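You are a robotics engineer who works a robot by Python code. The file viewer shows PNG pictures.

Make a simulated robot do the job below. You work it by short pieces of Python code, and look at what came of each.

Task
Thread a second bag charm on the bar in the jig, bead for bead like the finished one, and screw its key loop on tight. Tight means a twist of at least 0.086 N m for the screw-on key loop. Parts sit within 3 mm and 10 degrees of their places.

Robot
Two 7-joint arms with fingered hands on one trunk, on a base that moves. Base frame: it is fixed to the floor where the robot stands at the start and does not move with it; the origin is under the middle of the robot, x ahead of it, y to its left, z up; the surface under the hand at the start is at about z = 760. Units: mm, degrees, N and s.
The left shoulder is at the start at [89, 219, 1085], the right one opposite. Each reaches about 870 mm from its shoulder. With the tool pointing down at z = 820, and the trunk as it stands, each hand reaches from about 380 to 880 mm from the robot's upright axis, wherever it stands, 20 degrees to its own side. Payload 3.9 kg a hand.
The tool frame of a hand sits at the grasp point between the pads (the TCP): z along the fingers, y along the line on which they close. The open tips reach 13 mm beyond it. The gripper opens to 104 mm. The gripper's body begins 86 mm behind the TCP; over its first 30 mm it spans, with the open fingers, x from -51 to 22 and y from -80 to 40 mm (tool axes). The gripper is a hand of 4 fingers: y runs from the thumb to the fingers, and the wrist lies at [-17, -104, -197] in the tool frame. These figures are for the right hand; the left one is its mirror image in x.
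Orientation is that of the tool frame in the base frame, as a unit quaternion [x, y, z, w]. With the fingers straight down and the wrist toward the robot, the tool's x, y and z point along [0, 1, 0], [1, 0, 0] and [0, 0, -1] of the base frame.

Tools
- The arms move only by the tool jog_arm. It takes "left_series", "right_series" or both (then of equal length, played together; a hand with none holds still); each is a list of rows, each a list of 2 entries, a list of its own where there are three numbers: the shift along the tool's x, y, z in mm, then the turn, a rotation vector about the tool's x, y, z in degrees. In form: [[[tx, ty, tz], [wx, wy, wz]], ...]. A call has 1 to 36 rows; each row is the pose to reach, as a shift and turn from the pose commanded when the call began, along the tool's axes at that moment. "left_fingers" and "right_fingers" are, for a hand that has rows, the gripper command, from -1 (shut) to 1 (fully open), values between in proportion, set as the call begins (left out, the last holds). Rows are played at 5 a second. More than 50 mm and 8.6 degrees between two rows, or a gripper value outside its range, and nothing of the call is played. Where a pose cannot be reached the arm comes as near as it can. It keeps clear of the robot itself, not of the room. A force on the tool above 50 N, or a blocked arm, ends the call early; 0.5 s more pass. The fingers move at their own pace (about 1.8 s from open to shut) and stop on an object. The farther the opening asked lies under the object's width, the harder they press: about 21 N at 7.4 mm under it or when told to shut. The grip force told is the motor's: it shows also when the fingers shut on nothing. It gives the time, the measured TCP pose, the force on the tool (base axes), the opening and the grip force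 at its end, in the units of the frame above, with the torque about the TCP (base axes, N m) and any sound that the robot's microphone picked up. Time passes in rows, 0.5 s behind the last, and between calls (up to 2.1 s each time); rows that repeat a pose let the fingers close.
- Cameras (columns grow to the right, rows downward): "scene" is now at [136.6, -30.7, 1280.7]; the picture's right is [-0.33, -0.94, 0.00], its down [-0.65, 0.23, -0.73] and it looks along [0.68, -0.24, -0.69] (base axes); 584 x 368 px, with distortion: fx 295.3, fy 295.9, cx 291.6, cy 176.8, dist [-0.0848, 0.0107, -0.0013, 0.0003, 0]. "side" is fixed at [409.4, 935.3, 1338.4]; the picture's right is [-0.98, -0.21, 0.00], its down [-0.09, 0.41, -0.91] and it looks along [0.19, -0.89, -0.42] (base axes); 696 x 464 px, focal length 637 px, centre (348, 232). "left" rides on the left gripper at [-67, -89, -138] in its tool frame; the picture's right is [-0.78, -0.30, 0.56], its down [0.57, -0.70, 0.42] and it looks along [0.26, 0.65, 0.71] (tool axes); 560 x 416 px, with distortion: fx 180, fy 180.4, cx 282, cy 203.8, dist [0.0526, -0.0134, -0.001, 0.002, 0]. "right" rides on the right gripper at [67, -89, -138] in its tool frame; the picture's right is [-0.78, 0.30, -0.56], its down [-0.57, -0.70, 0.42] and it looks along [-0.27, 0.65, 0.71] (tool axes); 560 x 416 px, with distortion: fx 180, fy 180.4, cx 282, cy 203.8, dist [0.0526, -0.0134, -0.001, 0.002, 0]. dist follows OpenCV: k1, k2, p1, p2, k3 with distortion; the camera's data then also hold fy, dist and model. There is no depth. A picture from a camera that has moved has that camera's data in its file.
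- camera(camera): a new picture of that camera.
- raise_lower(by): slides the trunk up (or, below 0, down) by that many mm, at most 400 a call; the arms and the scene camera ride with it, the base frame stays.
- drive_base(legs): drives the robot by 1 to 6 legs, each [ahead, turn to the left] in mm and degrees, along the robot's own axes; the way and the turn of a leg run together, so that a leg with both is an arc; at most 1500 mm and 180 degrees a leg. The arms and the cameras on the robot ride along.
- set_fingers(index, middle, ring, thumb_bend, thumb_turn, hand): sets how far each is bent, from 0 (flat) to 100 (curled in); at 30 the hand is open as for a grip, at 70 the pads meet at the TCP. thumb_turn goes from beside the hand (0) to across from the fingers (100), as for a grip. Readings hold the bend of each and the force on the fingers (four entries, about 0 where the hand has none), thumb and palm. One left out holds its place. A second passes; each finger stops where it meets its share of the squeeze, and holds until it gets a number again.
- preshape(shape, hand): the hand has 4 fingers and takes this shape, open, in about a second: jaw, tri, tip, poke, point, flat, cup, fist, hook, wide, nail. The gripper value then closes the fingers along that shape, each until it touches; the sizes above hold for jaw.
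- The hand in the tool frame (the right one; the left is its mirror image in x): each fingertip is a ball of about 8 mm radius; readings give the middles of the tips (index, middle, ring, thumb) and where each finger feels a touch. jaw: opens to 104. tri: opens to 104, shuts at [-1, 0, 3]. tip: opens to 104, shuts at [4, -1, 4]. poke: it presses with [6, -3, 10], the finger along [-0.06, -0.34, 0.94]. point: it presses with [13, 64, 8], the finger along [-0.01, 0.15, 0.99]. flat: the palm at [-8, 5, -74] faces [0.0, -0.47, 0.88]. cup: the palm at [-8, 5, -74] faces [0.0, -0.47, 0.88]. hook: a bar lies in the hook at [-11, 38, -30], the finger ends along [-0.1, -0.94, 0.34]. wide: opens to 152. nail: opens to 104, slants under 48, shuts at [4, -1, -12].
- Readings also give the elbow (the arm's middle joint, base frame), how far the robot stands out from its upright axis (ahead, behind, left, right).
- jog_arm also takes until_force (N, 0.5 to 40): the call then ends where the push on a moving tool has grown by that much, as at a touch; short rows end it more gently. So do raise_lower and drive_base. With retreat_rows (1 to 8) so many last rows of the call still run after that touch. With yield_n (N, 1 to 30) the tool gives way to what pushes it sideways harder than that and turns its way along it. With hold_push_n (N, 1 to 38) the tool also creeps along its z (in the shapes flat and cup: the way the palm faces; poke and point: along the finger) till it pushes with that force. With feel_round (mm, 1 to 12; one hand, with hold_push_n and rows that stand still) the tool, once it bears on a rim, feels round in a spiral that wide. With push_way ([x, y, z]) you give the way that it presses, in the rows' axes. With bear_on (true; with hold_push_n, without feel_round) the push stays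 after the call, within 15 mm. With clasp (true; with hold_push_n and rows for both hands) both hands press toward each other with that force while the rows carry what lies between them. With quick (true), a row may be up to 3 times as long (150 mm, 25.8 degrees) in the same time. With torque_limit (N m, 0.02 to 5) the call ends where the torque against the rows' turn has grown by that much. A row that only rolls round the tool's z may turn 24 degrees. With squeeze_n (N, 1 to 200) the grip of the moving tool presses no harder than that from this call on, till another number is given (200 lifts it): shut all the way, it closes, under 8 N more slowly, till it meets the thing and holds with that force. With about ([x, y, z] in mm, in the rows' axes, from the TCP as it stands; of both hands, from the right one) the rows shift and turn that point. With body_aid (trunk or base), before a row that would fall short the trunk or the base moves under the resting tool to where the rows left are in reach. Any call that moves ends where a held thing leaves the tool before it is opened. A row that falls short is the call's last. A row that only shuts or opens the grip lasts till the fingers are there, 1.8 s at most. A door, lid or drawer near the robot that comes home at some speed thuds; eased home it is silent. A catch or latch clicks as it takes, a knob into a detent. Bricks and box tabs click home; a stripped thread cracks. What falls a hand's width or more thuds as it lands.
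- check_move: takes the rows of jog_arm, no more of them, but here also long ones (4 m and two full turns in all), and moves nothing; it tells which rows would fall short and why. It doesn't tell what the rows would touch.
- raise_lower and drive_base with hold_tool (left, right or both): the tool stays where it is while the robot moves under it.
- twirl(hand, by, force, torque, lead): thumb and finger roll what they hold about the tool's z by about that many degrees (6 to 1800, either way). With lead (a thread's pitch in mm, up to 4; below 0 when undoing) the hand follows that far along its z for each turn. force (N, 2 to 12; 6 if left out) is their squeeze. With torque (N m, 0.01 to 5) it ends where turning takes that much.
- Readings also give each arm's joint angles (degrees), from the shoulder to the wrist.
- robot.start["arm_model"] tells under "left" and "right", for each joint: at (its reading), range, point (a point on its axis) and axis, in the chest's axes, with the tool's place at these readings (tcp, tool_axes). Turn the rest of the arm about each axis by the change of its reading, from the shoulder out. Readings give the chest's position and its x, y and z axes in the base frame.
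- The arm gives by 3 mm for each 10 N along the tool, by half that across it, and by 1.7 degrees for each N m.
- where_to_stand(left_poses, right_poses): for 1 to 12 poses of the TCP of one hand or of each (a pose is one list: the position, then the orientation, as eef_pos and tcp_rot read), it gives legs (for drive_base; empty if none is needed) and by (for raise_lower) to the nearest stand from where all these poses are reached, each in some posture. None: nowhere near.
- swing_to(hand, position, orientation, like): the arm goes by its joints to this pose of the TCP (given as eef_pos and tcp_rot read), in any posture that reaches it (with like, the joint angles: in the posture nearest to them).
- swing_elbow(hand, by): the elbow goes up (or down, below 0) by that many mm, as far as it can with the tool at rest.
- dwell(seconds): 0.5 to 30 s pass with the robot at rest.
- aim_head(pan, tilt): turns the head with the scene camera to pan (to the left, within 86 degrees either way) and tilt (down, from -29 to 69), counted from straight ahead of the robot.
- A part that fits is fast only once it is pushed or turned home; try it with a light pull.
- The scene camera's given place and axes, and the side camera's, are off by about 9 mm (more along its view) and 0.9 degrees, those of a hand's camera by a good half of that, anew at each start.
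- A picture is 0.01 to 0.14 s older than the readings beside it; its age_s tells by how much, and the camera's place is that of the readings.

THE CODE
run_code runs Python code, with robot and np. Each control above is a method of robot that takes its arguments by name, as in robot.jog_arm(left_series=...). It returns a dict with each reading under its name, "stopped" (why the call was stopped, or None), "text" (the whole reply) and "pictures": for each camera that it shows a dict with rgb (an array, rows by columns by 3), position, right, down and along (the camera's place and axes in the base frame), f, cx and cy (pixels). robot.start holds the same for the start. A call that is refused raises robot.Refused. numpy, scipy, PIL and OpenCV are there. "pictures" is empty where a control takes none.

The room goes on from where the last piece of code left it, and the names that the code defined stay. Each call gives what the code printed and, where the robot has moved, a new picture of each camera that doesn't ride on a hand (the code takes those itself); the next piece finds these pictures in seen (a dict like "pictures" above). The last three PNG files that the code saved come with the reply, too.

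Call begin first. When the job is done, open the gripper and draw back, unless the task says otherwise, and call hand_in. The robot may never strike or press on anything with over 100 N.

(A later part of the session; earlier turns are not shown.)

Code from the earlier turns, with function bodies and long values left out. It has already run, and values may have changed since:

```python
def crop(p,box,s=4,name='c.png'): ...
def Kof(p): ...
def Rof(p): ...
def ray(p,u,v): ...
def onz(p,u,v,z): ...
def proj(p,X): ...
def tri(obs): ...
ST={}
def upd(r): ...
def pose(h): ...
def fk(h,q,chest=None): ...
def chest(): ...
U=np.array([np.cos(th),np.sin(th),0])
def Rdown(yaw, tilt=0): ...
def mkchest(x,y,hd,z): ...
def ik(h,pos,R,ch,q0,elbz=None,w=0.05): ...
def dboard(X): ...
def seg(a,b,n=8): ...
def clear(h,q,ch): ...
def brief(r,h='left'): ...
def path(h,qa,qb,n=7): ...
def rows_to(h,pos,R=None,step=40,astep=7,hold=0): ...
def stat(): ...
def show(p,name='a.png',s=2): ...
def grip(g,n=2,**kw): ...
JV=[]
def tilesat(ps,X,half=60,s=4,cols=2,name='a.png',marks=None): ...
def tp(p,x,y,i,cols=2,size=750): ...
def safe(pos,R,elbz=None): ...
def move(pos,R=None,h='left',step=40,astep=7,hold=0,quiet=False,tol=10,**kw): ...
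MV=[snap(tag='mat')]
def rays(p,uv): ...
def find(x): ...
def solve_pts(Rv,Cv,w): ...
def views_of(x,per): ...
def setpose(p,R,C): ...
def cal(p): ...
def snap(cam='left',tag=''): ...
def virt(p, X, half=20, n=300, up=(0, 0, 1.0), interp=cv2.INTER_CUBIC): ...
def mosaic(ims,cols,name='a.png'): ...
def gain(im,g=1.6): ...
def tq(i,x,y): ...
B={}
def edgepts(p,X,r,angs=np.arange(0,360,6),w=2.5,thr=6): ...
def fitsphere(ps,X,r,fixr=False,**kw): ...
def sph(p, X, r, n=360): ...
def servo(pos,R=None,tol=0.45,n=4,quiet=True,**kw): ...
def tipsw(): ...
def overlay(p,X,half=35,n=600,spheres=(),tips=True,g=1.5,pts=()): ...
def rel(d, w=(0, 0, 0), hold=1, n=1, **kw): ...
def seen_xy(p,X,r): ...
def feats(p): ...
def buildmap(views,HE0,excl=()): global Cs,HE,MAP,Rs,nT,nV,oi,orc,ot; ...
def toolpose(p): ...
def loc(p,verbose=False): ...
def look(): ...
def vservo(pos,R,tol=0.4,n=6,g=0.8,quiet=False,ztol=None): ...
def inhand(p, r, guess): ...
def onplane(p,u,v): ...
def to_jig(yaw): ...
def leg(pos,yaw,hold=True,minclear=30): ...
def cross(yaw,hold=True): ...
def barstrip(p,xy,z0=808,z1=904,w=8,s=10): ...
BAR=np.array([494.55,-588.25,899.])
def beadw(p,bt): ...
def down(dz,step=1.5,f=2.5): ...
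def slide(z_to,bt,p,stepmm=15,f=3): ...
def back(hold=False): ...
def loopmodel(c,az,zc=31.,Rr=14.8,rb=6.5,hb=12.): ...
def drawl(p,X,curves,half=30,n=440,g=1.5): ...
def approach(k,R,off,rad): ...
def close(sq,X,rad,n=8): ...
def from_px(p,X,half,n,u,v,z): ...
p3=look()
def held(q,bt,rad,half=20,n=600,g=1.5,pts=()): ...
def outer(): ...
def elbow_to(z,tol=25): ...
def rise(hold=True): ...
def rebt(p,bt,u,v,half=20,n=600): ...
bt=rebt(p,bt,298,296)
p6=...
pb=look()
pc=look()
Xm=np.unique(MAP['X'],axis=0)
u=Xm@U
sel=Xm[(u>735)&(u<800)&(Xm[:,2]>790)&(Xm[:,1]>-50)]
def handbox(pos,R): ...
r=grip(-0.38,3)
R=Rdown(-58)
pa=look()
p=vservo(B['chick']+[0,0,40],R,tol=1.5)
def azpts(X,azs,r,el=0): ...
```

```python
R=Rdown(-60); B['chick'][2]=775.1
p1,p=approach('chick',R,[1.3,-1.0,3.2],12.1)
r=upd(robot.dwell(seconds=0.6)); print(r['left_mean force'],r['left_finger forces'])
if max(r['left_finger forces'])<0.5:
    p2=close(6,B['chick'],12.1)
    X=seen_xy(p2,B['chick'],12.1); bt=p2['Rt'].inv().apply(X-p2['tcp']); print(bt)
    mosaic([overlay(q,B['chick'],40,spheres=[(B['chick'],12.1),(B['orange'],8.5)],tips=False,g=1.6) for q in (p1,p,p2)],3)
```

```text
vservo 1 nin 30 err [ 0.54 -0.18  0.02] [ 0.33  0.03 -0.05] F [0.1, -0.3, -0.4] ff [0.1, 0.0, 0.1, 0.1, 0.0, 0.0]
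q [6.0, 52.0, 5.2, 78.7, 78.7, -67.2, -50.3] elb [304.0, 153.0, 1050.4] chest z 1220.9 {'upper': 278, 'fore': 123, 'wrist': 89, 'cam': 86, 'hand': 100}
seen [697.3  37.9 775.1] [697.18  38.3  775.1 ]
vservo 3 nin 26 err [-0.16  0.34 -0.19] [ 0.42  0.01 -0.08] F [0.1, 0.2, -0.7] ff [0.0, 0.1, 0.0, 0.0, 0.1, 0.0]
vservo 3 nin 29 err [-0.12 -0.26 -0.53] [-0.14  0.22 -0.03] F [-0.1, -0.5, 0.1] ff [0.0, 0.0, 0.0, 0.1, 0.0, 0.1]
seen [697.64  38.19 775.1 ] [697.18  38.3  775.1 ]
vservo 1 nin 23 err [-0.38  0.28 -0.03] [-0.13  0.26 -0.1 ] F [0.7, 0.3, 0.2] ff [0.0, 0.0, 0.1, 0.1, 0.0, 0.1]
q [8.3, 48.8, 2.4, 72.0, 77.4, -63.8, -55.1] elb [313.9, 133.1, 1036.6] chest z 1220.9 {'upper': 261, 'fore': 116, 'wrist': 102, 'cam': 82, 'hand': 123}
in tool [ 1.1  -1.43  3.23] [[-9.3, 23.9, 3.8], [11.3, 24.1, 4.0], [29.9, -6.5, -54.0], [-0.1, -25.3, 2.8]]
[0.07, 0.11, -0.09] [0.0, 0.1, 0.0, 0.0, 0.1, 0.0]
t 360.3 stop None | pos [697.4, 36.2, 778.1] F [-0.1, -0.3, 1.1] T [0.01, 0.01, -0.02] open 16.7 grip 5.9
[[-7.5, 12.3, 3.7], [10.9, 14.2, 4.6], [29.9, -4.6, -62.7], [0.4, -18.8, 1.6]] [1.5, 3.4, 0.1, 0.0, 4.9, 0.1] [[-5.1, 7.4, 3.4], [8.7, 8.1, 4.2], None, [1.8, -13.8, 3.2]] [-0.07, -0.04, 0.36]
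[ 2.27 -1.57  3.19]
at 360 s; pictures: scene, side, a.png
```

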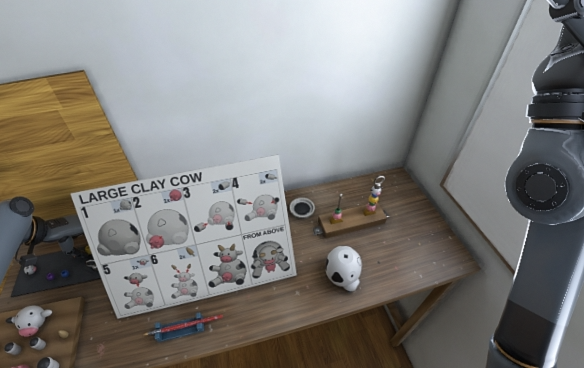

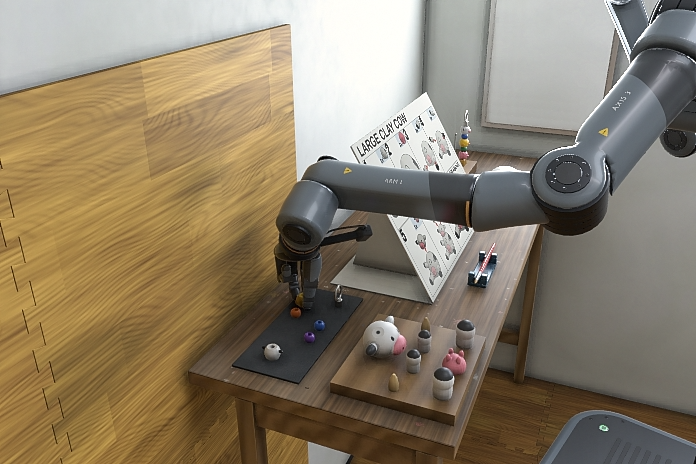

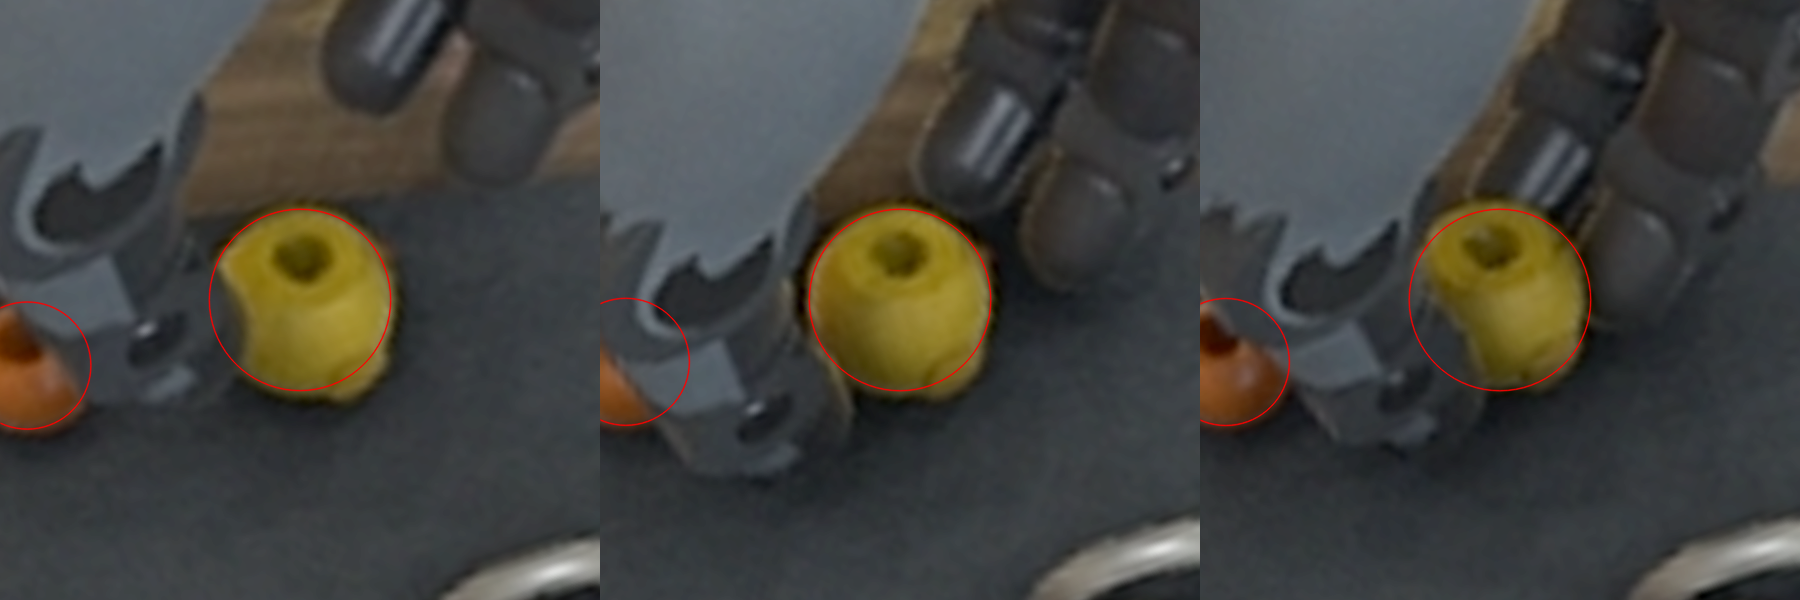

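```python
def putdown(xy,zc,yaw,bt,rad,g=-0.3):
    R=Rdown(yaw)
    leg(np.r_[xy,zc+35]-R.apply(bt),yaw)
    p=vservo(np.r_[xy,zc+4]-R.apply(bt),R,tol=1.2)
    r=rel([0,0,-7],n=9,hold=0,until_force=1.5); brief(r); pa=look(); print('bead',beadw(pa,bt),r['left_finger forces'])
    if beadw(pa,bt)[2]>zc+1.6: raise RuntimeError('not down')
    r=grip(g,4); pb=look()
    X=np.r_[beadw(pa,bt)[:2],zc]
    for i in range(2): X=seen_xy(pb,X,rad)
    r=rel([0,0,42],n=5); pc=look(); print('put',X)
    return X,pb,pc
r=rel([0,0,40],n=6); brief(r)
X,pb,pc=putdown([705,138],775.1,-60,bt,12.1); B['chick']=X
leg(X+[0,0,50],-20,False); leg(X+[0,0,50],22,False); R=Rdown(22)
p1,p=approach('chick',R,[1.3,-1.0,3.2],12.1)
mosaic([overlay(q,B['chick'],22,440,tips=False,spheres=[(B['chick'],12.1)],pts=azpts(B['chick'],(276,291,306),16)) for q in (pb,pc,p1,p)],4)
```

```text
t 361.9 stop None | pos [695.8, 36.4, 818.5] F [-0.2, 0.3, -1.3] T [0.03, 0.0, -0.02] open 16.6 grip 5.3
[704.4, 134.5, 811.7] 16.6 6.0 [327.5, 146.3, 1070.2] [11.8, 55.2, 8.4] 156
vservo 3 nin 46 err [-0.05  0.16 -0.49] [0.1  0.11 0.04] F [0.7, -0.1, -1.0] ff [1.8, 3.5, 0.0, 0.0, 5.0, 0.0]
t 367.5 stop stopped in row 9 (left hand): the force on the tool changed by as much as was asked; the commanded pose now lies on the row's line, as far along as the tool got | pos [704.1, 136.7, 778.0] F [-1.1, 0.4, 1.4] T [0.0, 0.02, 0.04] open 16.3 grip 5.9
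bead [705.9  137.87 774.9 ] [1.1, 4.3, 0.1, 0.0, 5.6, 0.0]
put [706.12 137.94 775.1 ]
[705.9, 139.2, 826.0] 37.0 0.0 [263.4, 169.7, 1042.7] [-5.0, 50.8, 12.6] 111
[706.4, 138.7, 825.4] 37.0 0.0 [254.5, 127.2, 998.3] [-1.7, 38.4, 11.3] 61
vservo 1 nin 13 err [0.46 0.63 0.82] [0.16 0.14 0.16] F [-0.4, 0.3, 0.1] ff [0.0, 0.0, 0.0, 0.0, 0.0, 0.0]
q [-1.7, 38.3, 11.1, 87.7, 14.8, -64.0, 40.9] elb [254.5, 127.2, 998.3] chest z 1220.9 {'upper': 280, 'fore': 98, 'wrist': 108, 'cam': 61, 'hand': 135}
seen [705.92 138.05 775.1 ] [706.12 137.94 775.1 ]
vservo 1 nin 10 err [-0.28 -0.42  0.25] [0.25 0.07 0.21] F [0.9, -0.4, 0.3] ff [0.0, 0.1, 0.0, 0.0, 0.1, 0.1]
vservo 2 nin 12 err [-0.08  0.17  0.39] [0.08 0.11 0.16] F [0.0, -0.1, 0.0] ff [0.1, 0.0, 0.1, 0.1, 0.0, 0.1]
seen [706.04 137.64 775.1 ] [706.12 137.94 775.1 ]
vservo 3 nin 11 err [-0.26  0.09 -0.37] [0.14 0.02 0.32] F [0.8, 0.8, 0.8] ff [0.0, 0.0, 0.1, 0.0, 0.1, 0.0]
q [-1.0, 36.8, 8.3, 81.3, 12.8, -57.5, 42.3] elb [256.5, 119.2, 990.8] chest z 1220.4 {'upper': 272, 'fore': 94, 'wrist': 104, 'cam': 74, 'hand': 144}
in tool [ 1.49 -1.22  3.56] [[-9.2, 26.4, 3.2], [11.1, 26.2, 3.9], [30.5, -6.9, -54.6], [-0.7, -27.2, 2.4]]
at 380 s; pictures: scene, side, a.png
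```

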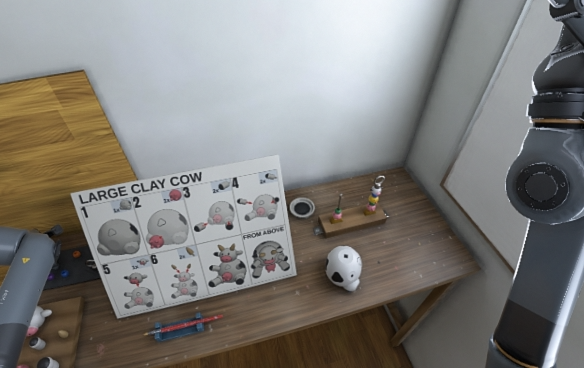

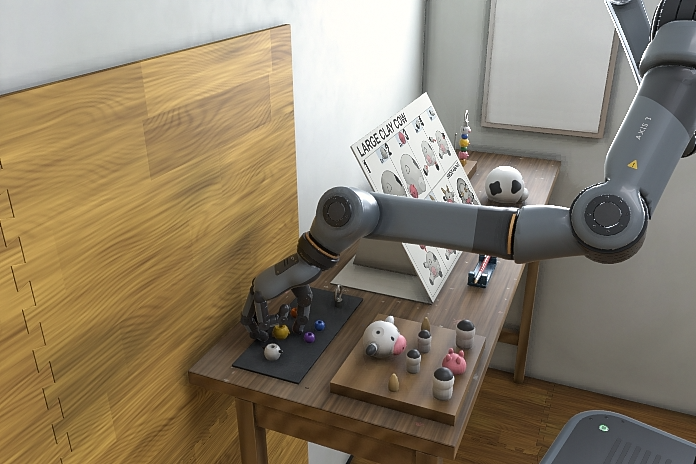

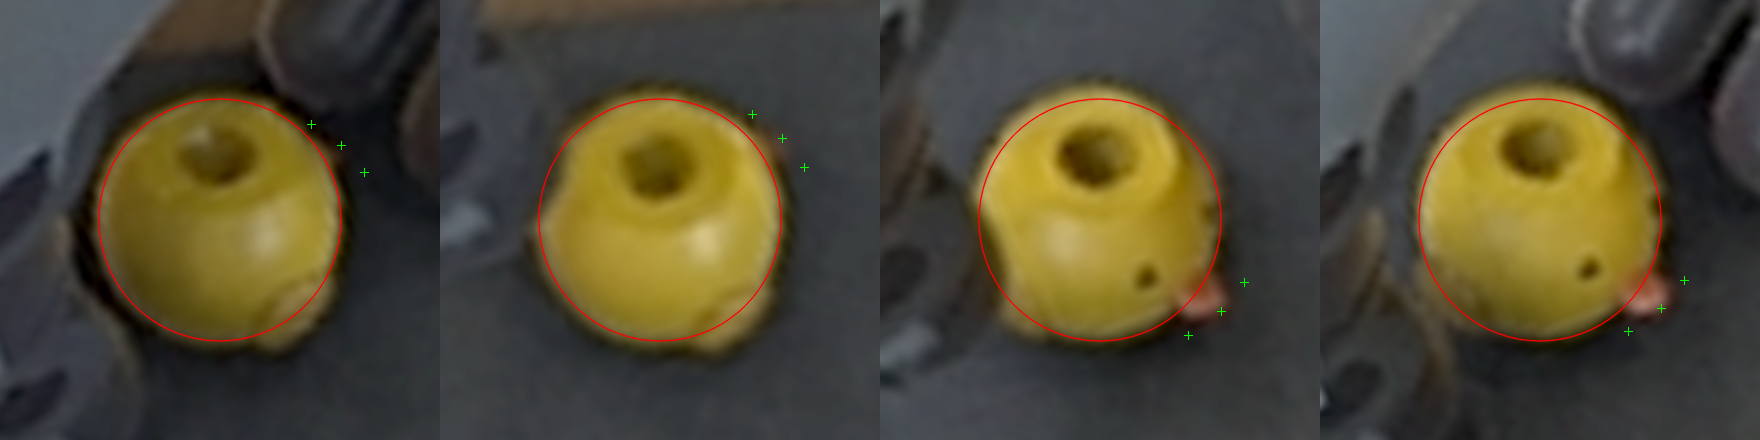

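```python
print(outer())
p2=close(6,B['chick'],12.1)
X=seen_xy(p2,B['chick'],12.1); bt=p2['Rt'].inv().apply(X-p2['tcp']); print(bt)
if min(ST['left_finger forces'][0],ST['left_finger forces'][1])>0.7:
    r=rel([0,0,30],n=5); brief(r); p3=look()
    leg(B['chick']+[0,0,38],-18)
    X,pb,pc=putdown([705,138],775.1,-58,bt,12.1); B['chick']=X; print(outer())
    mosaic([held(q,bt,12.1,22,440) for q in (p2,p3)]+[overlay(q,B['chick'],22,440,tips=False,spheres=[(B['chick'],12.1)],pts=azpts(B['chick'],(196,211,226),16)) for q in (pb,pc)],4)
```

```text
112.02431670528311
t 382.5 stop None | pos [708.4, 136.0, 779.8] F [-0.1, -0.1, 0.3] T [-0.03, 0.01, -0.02] open 17.1 grip 5.9
[[-8.8, 12.7, 3.4], [11.2, 14.7, 3.8], [30.3, -4.3, -62.3], [0.6, -19.7, 2.8]] [2.0, 3.2, 0.0, 0.1, 5.3, 0.0] [[-6.0, 7.0, 4.6], [6.1, 12.1, 5.1], None, [1.2, -13.8, 4.0]] [0.02, 0.07, 0.48]
[ 1.82 -2.12  3.97]
t 383.9 stop None | pos [708.8, 137.1, 809.4] F [-0.3, 0.2, -0.2] T [-0.01, -0.02, 0.03] open 17.1 grip 5.9
[705.8, 136.4, 812.2] 17.1 6.0 [263.9, 173.1, 1043.4] [-5.4, 51.1, 9.8] 105
[704.9, 136.5, 813.9] 17.1 5.7 [324.3, 155.6, 1069.7] [9.6, 56.4, 7.8] 160
vservo 3 nin 40 err [-0.31  0.6   0.01] [ 0.24 -0.09  0.05] F [0.1, -0.1, 0.3] ff [2.4, 1.4, 0.1, 0.1, 3.0, 0.0]
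t 392.1 stop stopped in row 5 (left hand): the force on the tool changed by as much as was asked; the commanded pose now lies on the row's line, as far along as the tool got | pos [703.3, 134.1, 780.8] F [0.0, -0.2, 0.6] T [0.02, -0.03, 0.03] open 16.9 grip 4.7
bead [704.87 136.34 777.19] [2.5, 1.8, 0.0, 0.0, 3.3, 0.0]
Traceback (most recent call last):
  File "code67", line 8, in <module>
    X,pb,pc=putdown([705,138],775.1,-58,bt,12.1); B['chick']=X; print(outer())
            ~~~~~~~^^^^^^^^^^^^^^^^^^^^^^^^^^^^^
  File "code66", line 7, in putdown
    if beadw(pa,bt)[2]>zc+1.6: raise RuntimeError('not down')
                               ^^^^^^^^^^^^^^^^^^^^^^^^^^^^^^
RuntimeError: not down
at 392 s; pictures: scene, side
```

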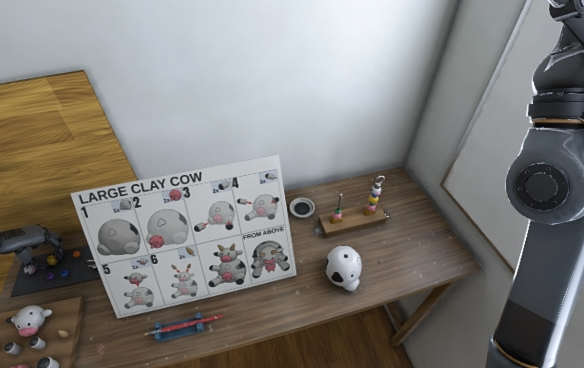

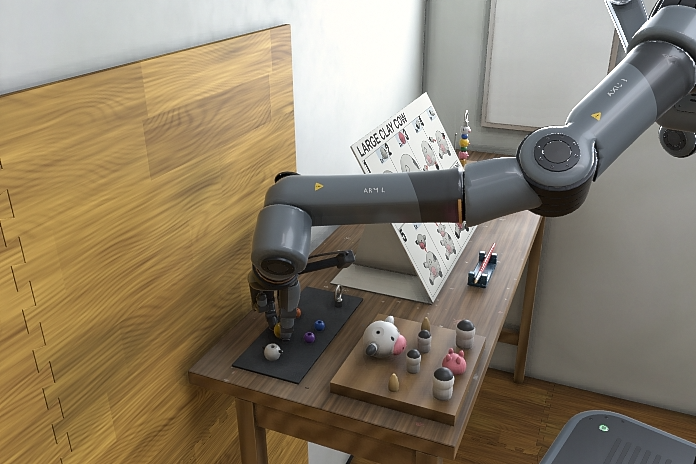

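```python
r=upd(robot.dwell(seconds=0.8)); print(r['left_mean force'],r['left_fingertips'],r['left_touch'])
p=look()
mosaic([held(q,bt,12.1,22,600) for q in (p2,p3,p)],3)
```

```text
[-0.38, 0.02, 1.08] [[-8.8, 12.7, 3.4], [10.9, 14.2, 4.4], [30.3, -6.2, -62.3], [-0.4, -18.5, 2.2]] [[-5.7, 8.0, 4.7], [8.2, 9.2, 4.6], None, [1.2, -12.6, 5.3]]
at 393 s; pictures: scene, side, a.png
```

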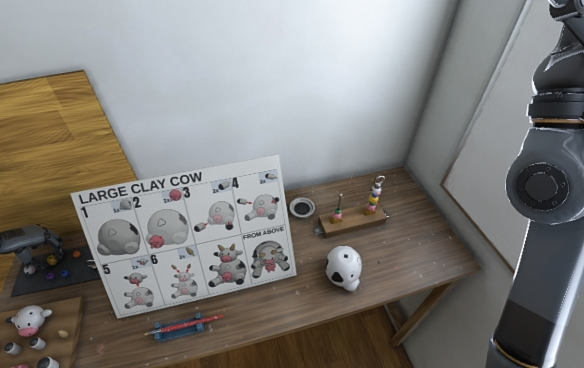

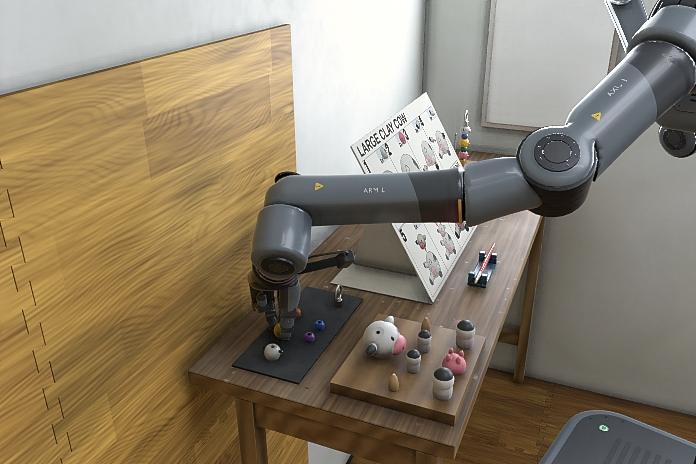

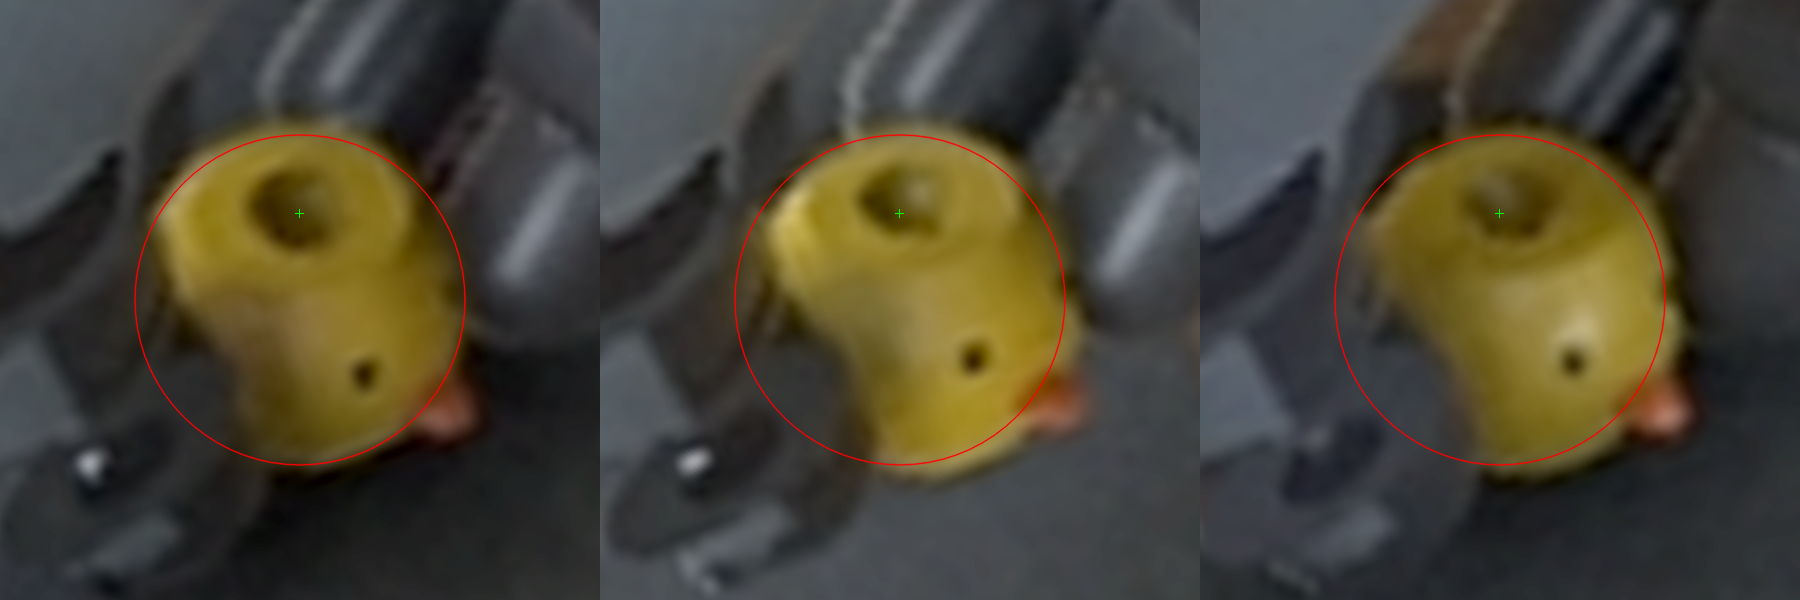

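```python
r=rel([0,0,-1.0],hold=2); print(r['left_mean force'])
r=grip(-0.3,4); pb=look()
X=np.r_[beadw(p,bt)[:2],775.1]
for i in range(3): X=seen_xy(pb,X,12.2)
r=rel([0,0,42],n=5); pc=look(); print(X,seen_xy(pc,X,12.2)); B['chick']=X
leg(X+[0,0,50],-7,False); pd_=look(); print(outer())
mosaic([overlay(q,B['chick'],22,440,tips=False,spheres=[(B['chick'],12.1)],pts=azpts(B['chick'],(196,211,226),16)) for q in (pb,pc,pd_)],3)
mosaic([gain(sph(q,B['chick'],12.1,720)) for q in (pb,pd_)]+[gain(sph(q,np.array([477.2,-686.4,849.6]),12.1,720),1.3) for q in (JV[5],JV[6])],2,'b.png')
```

```text
[-0.17, -0.28, 1.9]
[704.17 135.4  775.1 ] [704.21 135.44 775.1 ]
[701.9, 134.2, 826.4] 37.8 0.0 [251.4, 171.5, 1033.8] [-7.3, 48.8, 10.8] 85
147.3391723475024
at 400 s; pictures: scene, side, a.png, b.png
```

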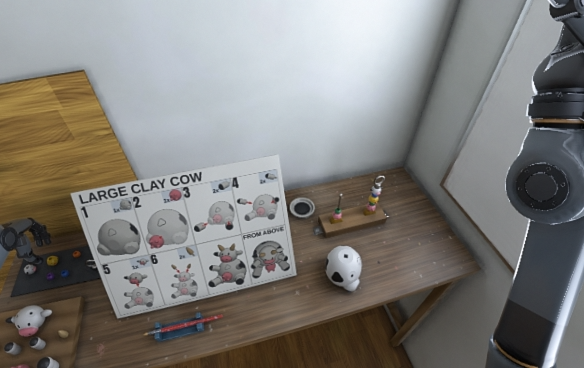

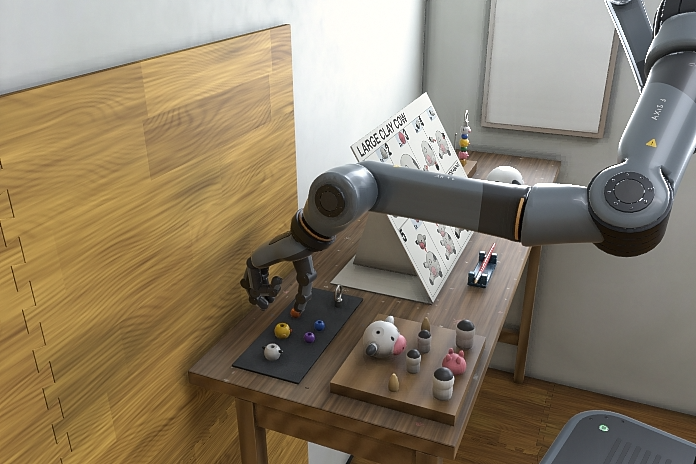

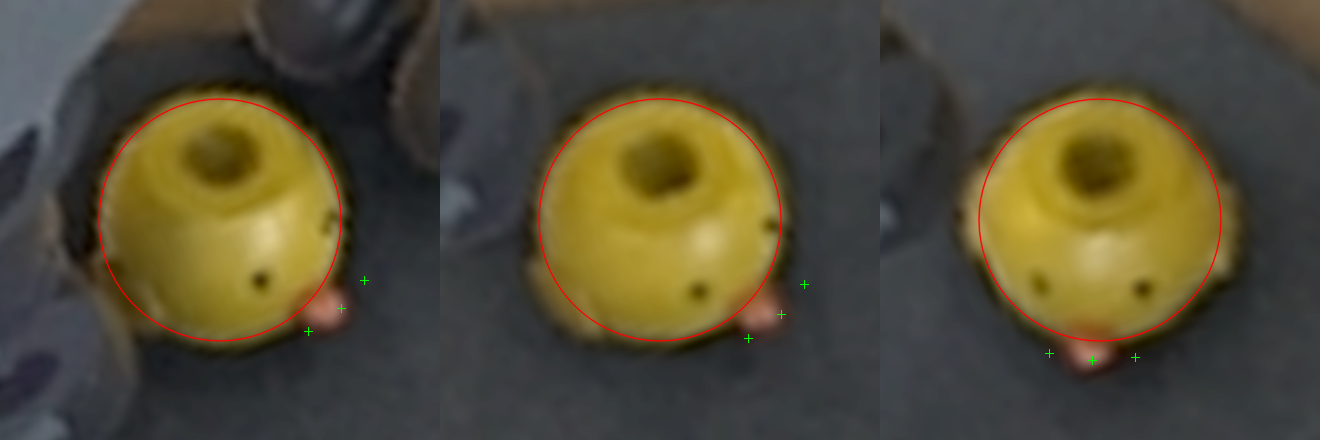

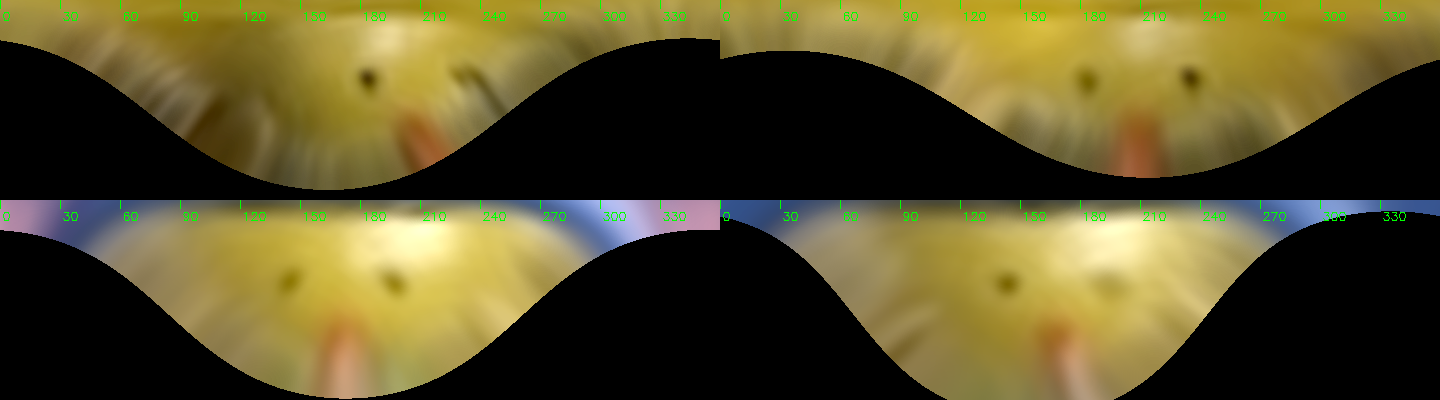

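```python
R=Rdown(-8)
p1,p=approach('chick',R,[1.5,-1.2,2.7],12.2)
r=upd(robot.dwell(seconds=0.6)); print(r['left_mean force'],r['left_finger forces'])
if max(r['left_finger forces'])<0.6:
    p2=close(6,B['chick'],12.1)
    X=seen_xy(p2,B['chick'],12.2); bt=p2['Rt'].inv().apply(X-p2['tcp']); print(bt)
    r=rel([0,0,30],n=5); brief(r); p3=look(); print(r['left_finger forces'])
    mosaic([overlay(p,B['chick'],22,600,tips=False,spheres=[(B['chick'],12.1)],pts=[B['chick']+[0,0,9.8]])]+[held(q,bt,12.1,22,600) for q in (p2,p3)],3)
```

```text
vservo 1 nin 35 err [ 0.33 -0.97 -0.21] [-0.15 -0.36  0.09] F [-0.5, -0.2, -0.9] ff [0.1, 0.1, 0.0, 0.1, 0.0, 0.0]
q [-6.2, 49.3, 10.1, 87.2, 44.7, -53.5, 7.9] elb [254.9, 168.7, 1033.9] chest z 1220.4 {'upper': 318, 'fore': 150, 'wrist': 146, 'cam': 86, 'hand': 160}
seen [704.03 135.72 775.1 ] [704.17 135.4  775.1 ]
vservo 2 nin 29 err [ 0.04  0.74 -0.34] [ 0.02  0.28 -0.03] F [0.2, -0.4, 0.2] ff [0.1, 0.0, 0.1, 0.0, 0.0, 0.1]
vservo 4 nin 18 err [-0.16 -0.67 -0.51] [0.12 0.12 0.08] F [0.1, -0.2, -0.5] ff [0.1, 0.0, 0.1, 0.0, 0.1, 0.0]
seen [704.   135.78 775.1 ] [704.17 135.4  775.1 ]
vservo 1 nin 18 err [-0.16  0.08 -0.04] [0.14 0.15 0.15] F [-1.0, 0.9, -0.2] ff [0.0, 0.1, 0.0, 0.0, 0.0, 0.0]
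q [-4.5, 46.2, 7.2, 81.1, 43.3, -47.6, 5.6] elb [257.7, 156.3, 1023.4] chest z 1220.4 {'upper': 304, 'fore': 145, 'wrist': 149, 'cam': 87, 'hand': 163}
in tool [ 1.56 -1.38  2.74] [[-9.3, 26.3, 3.5], [10.9, 25.4, 4.3], [29.8, -6.2, -54.3], [0.0, -27.5, 3.1]]
[0.3, 0.05, -0.08] [0.1, 0.0, 0.0, 0.0, 0.1, 0.0]
t 408.6 stop None | pos [705.1, 133.0, 777.2] F [-0.1, 0.2, 0.4] T [0.02, 0.0, -0.02] open 16.0 grip 5.0
[[-6.9, 13.9, 4.6], [11.2, 14.4, 3.9], [29.4, -5.2, -63.0], [0.7, -19.8, 3.0]] [2.8, 2.1, 0.1, 0.0, 4.8, 0.0] [[-5.3, 8.8, 4.1], [10.0, 7.4, 3.1], None, [1.8, -13.5, 3.9]] [0.05, 0.1, 0.23]
[ 2.78 -1.91  3.  ]
t 410.1 stop None | pos [704.8, 132.9, 807.7] F [0.3, -0.5, -0.2] T [-0.03, 0.02, 0.04] open 15.9 grip 5.0
[2.6, 2.1, 0.1, 0.0, 4.7, 0.0]
at 410 s; pictures: scene, side, a.png
```

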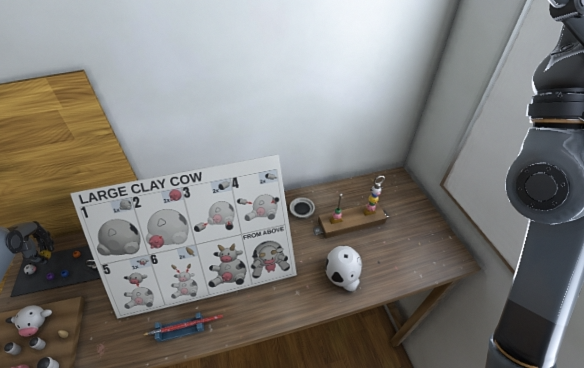

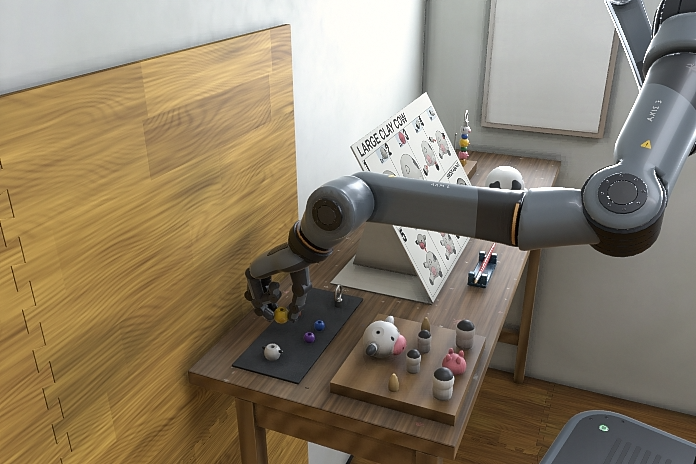

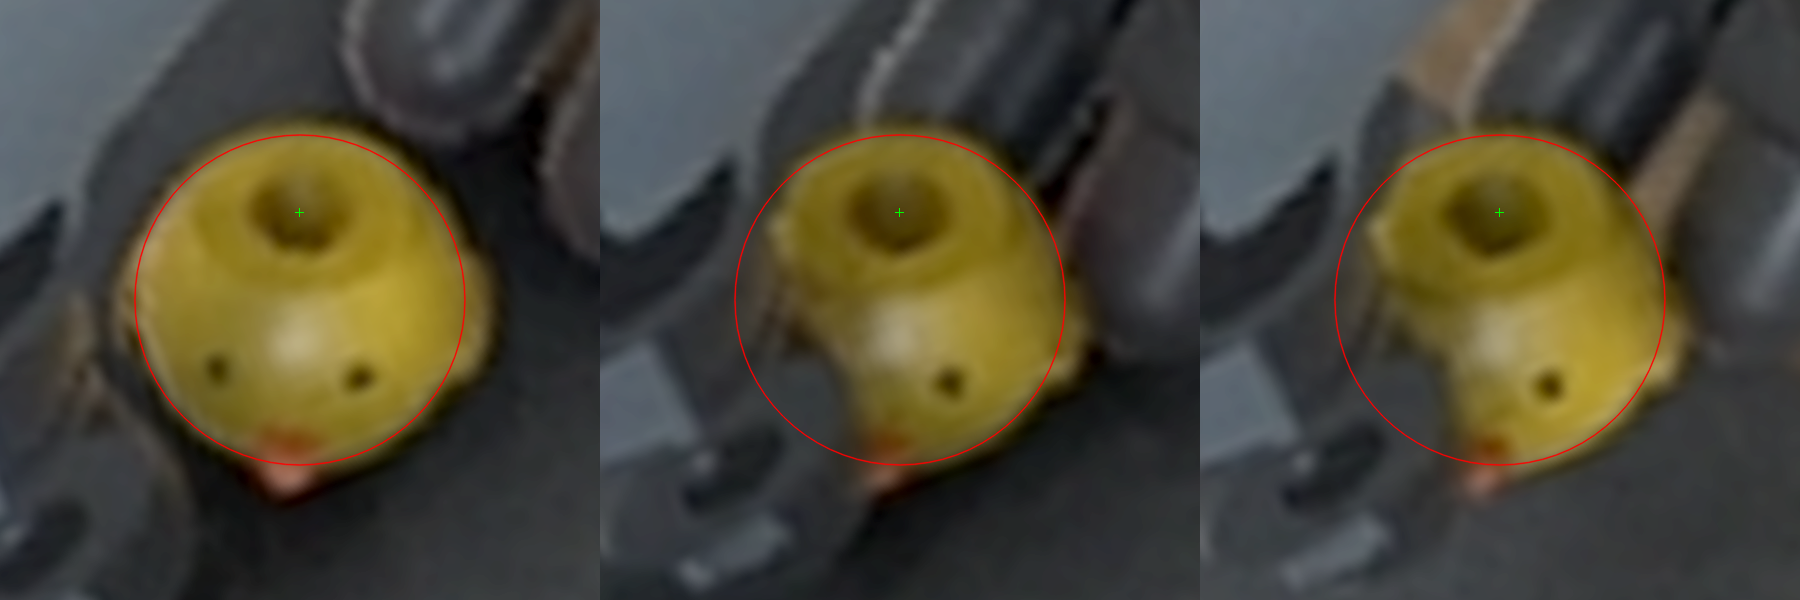

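```python
rise(); cross(-45); stat(); R=Rdown(-45)
p=vservo(np.r_[BAR[:2],928]-R.apply(bt),R,tol=1.0); print(ST['left_fingertips'],ST['left_finger forces'],inhand(p,12.2,bt))
mosaic([held(q,bt,12.1,22,600,g=g_) for q,g_ in ((p3,1.5),(p,1.2))],2)
mosaic([gain(sph(p,beadw(p,inhand(p,12.2,bt)),12.1,720),1.3)],1,'b.png')
```

```text
[661.8, 152.6, 929.4] 16.0 4.7 [232.9, 217.5, 1089.1] [-16.8, 59.8, 26.6] 159
[650.3, 150.5, 1095.6] 14.8 4.9 [248.0, 234.9, 1139.8] [-17.4, 69.9, 43.1] 173
[638.9, -53.8, 1101.1] 16.1 4.5 [295.2, 225.2, 1185.7] [-5.6, 82.1, 19.1] 104
 elbow [318.0, 175.1, 1089.5] None 186
[587.2, -249.9, 1096.9] 14.8 3.8 [398.4, 90.7, 1102.5] [33.9, 54.7, -18.7] 92
[519.7, -479.5, 1094.9] 15.1 3.9 [438.2, -101.9, 1127.8] [62.2, 25.9, -46.7] 89
[497.1, -586.9, 1071.8] 16.7 3.7 [422.2, -172.0, 1145.7] [70.2, 14.6, -53.1] 103
 elbow [441.5, -155.5, 1201.9] None 179
[492.2, -586.9, 973.7] 16.4 4.1 [434.0, -149.6, 1157.8] [72.9, 21.0, -72.5] 72
q [72.9, 21.0, -72.5, 87.4, 41.9, -70.3, 65.5] elb [434.0, -149.6, 1157.8] chest z 1219.2 {'upper': 151, 'fore': 130, 'wrist': 108, 'cam': 197, 'hand': 72}
vservo 2 nin 91 err [-0.28  0.74  0.25] [-0.19 -0.13  0.01] F [0.0, -0.7, -0.2] ff [2.8, 1.1, 0.1, 0.0, 3.8, 0.0]
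[[-7.7, 14.7, 4.2], [11.2, 14.4, 3.9], [31.0, -6.2, -62.3], [0.0, -19.1, 2.7]] [2.8, 1.1, 0.1, 0.0, 3.8, 0.0] [ 3.51 -1.8   3.  ]
at 427 s; pictures: scene, side, a.png, b.png
```

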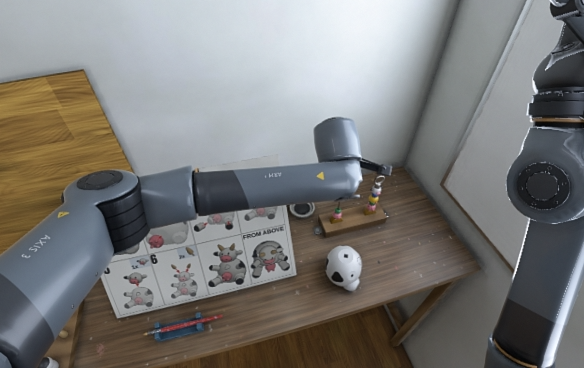

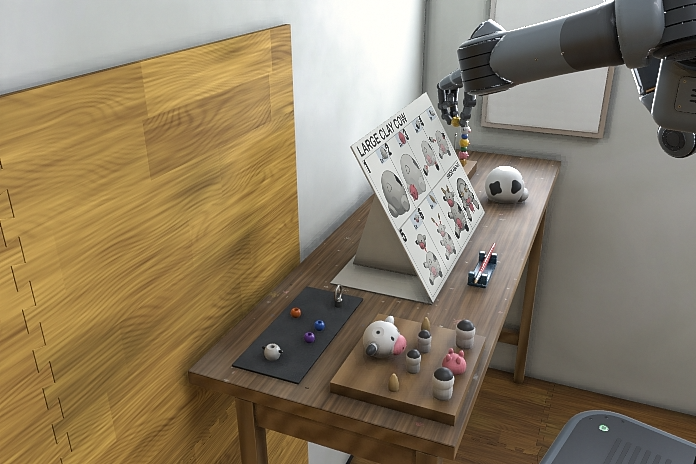

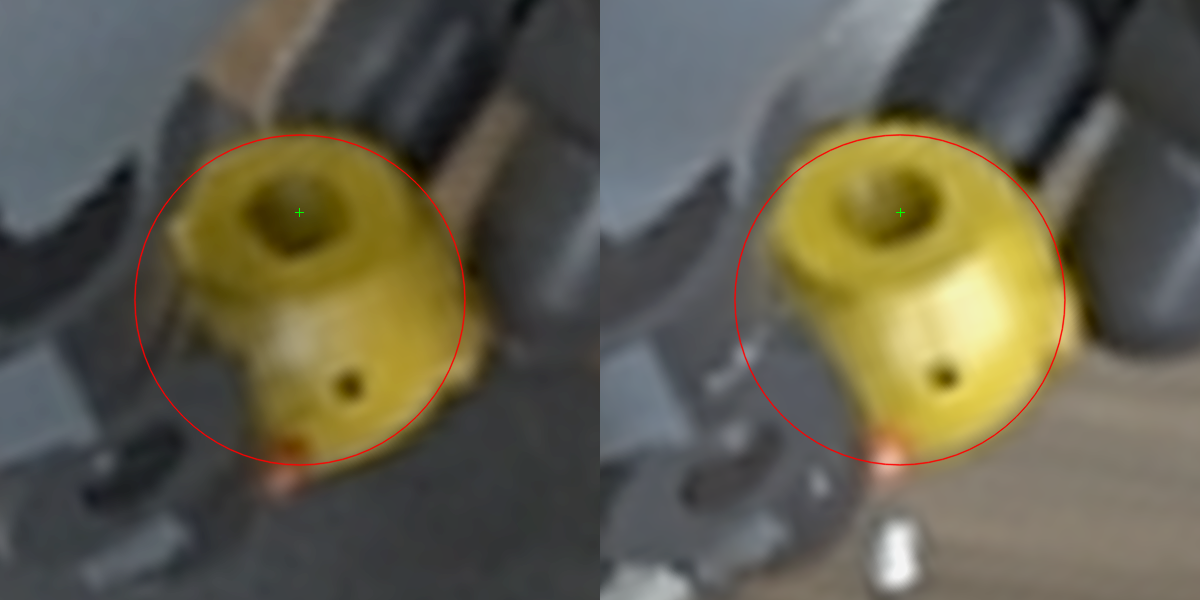

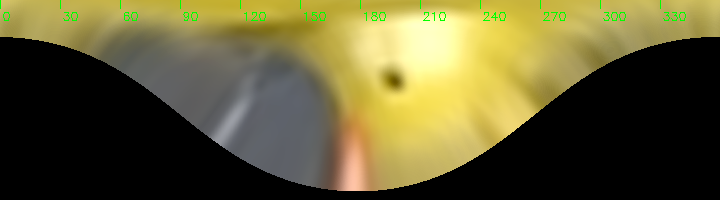

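```python
bt=inhand(p,12.2,bt); R=Rdown(-45.5)
p=vservo(np.r_[BAR[:2],912.5]-R.apply(bt),R,tol=0.4,ztol=1.0)
p5,st=down(12); p6=p5
if not st: p6,st=down(14)
mosaic([held(q,bt,12.1,30,440,g=1.25,pts=[BAR]) for q in (p,p5,p6)],3)
```

```text
vservo 1 nin 82 err [ 0.27 -0.25  0.78] [ 0.34  0.16 -0.05] F [-0.5, -0.6, 0.7] ff [2.3, 1.5, 0.0, 0.1, 3.8, 0.0]
free bead [ 493.   -587.72  900.8 ] F [0.0, -0.3, 0.15] ff [2.3, 1.6, 0.0, 0.0, 3.7, 0.0] 68
free bead [ 492.94 -588.53  886.07] F [0.17, 0.28, 0.23] ff [2.2, 1.6, 0.1, 0.1, 3.7, 0.1] 68
at 433 s; pictures: scene, side, a.png
```

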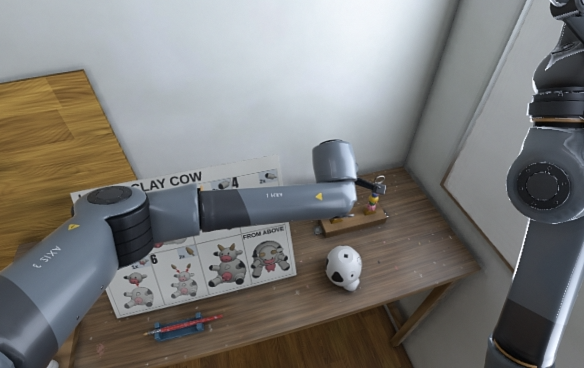

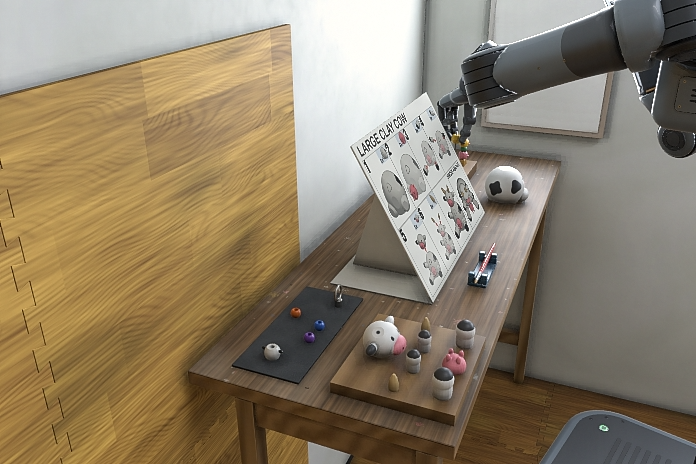

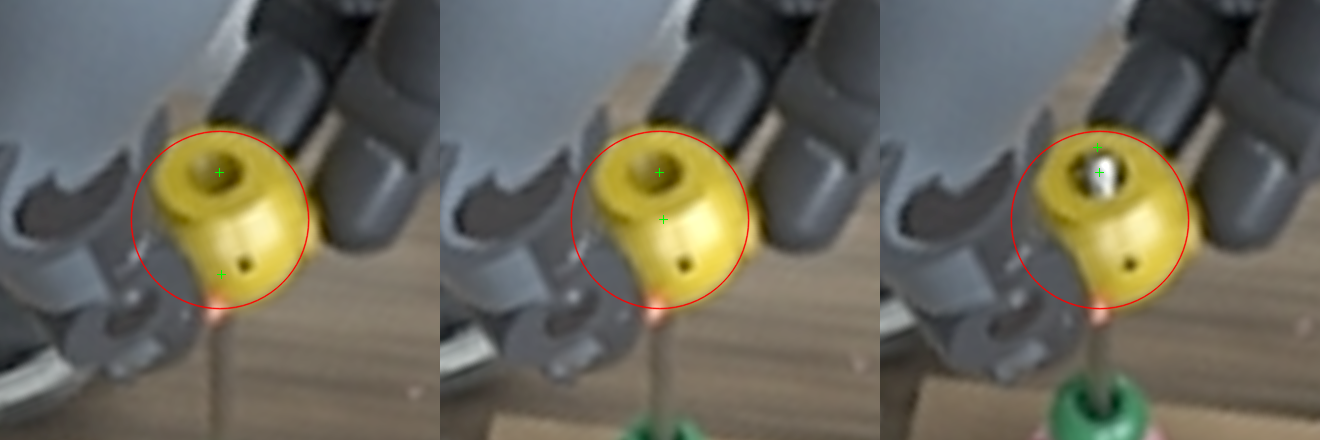

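```python
p,ps=slide(850.5,bt,p6,stepmm=14,f=2)
r=grip(-0.3,4); brief(r); pa=look()
r=rel([0,0,40],n=7,until_force=4); brief(r); pb=look()
r=rel([0,0,50],n=6,until_force=4); brief(r); pc=look()
x,m=fitsphere([pa,pb,pc],np.r_[BAR[:2],850],12.2,fixr=True); print(x,m)
mosaic([overlay(q,np.r_[BAR[:2],850],50,440,tips=False,g=1.25,pts=[BAR]) for q in (p,pa,pb,pc)],4)
mosaic([gain(sph(q,np.r_[BAR[:2],z],12.1,720),1.3) for z in (849.8,816.2) for q in (pa,pb)],2,'b.png')
```

```text
free bead [ 495.09 -588.41  872.16] F [0.27, -0.14, 0.0] ff [2.2, 1.9, 0.1, 0.0, 4.2, 0.0] 56 clr 68 1118.2
free bead [ 494.65 -587.99  859.38] F [0.34, 0.48, 0.11] ff [2.5, 1.3, 0.0, 0.0, 3.6, 0.0] 52 clr 67 1113.1
free bead [ 494.   -588.19  850.6 ] F [-0.19, -0.03, -0.13] ff [2.4, 1.8, 0.1, 0.0, 4.1, 0.0] 54 clr 67 1108.5
t 441.1 stop None | pos [492.6, -591.0, 854.0] F [0.3, -0.1, -0.7] T [-0.01, 0.01, 0.01] open 36.1 grip 0.1
t 443.3 stop None | pos [492.1, -590.6, 892.8] F [0.5, -0.6, -0.5] T [-0.01, 0.0, -0.01] open 36.1 grip 0.0
t 445.7 stop None | pos [494.7, -591.4, 942.2] F [0.6, -0.2, 0.1] T [-0.04, 0.02, 0.02] open 36.1 grip 0.1
[ 494.47 -588.26  848.44   12.2 ] 0.2333870878056059
at 446 s; pictures: scene, side, a.png, b.png
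```

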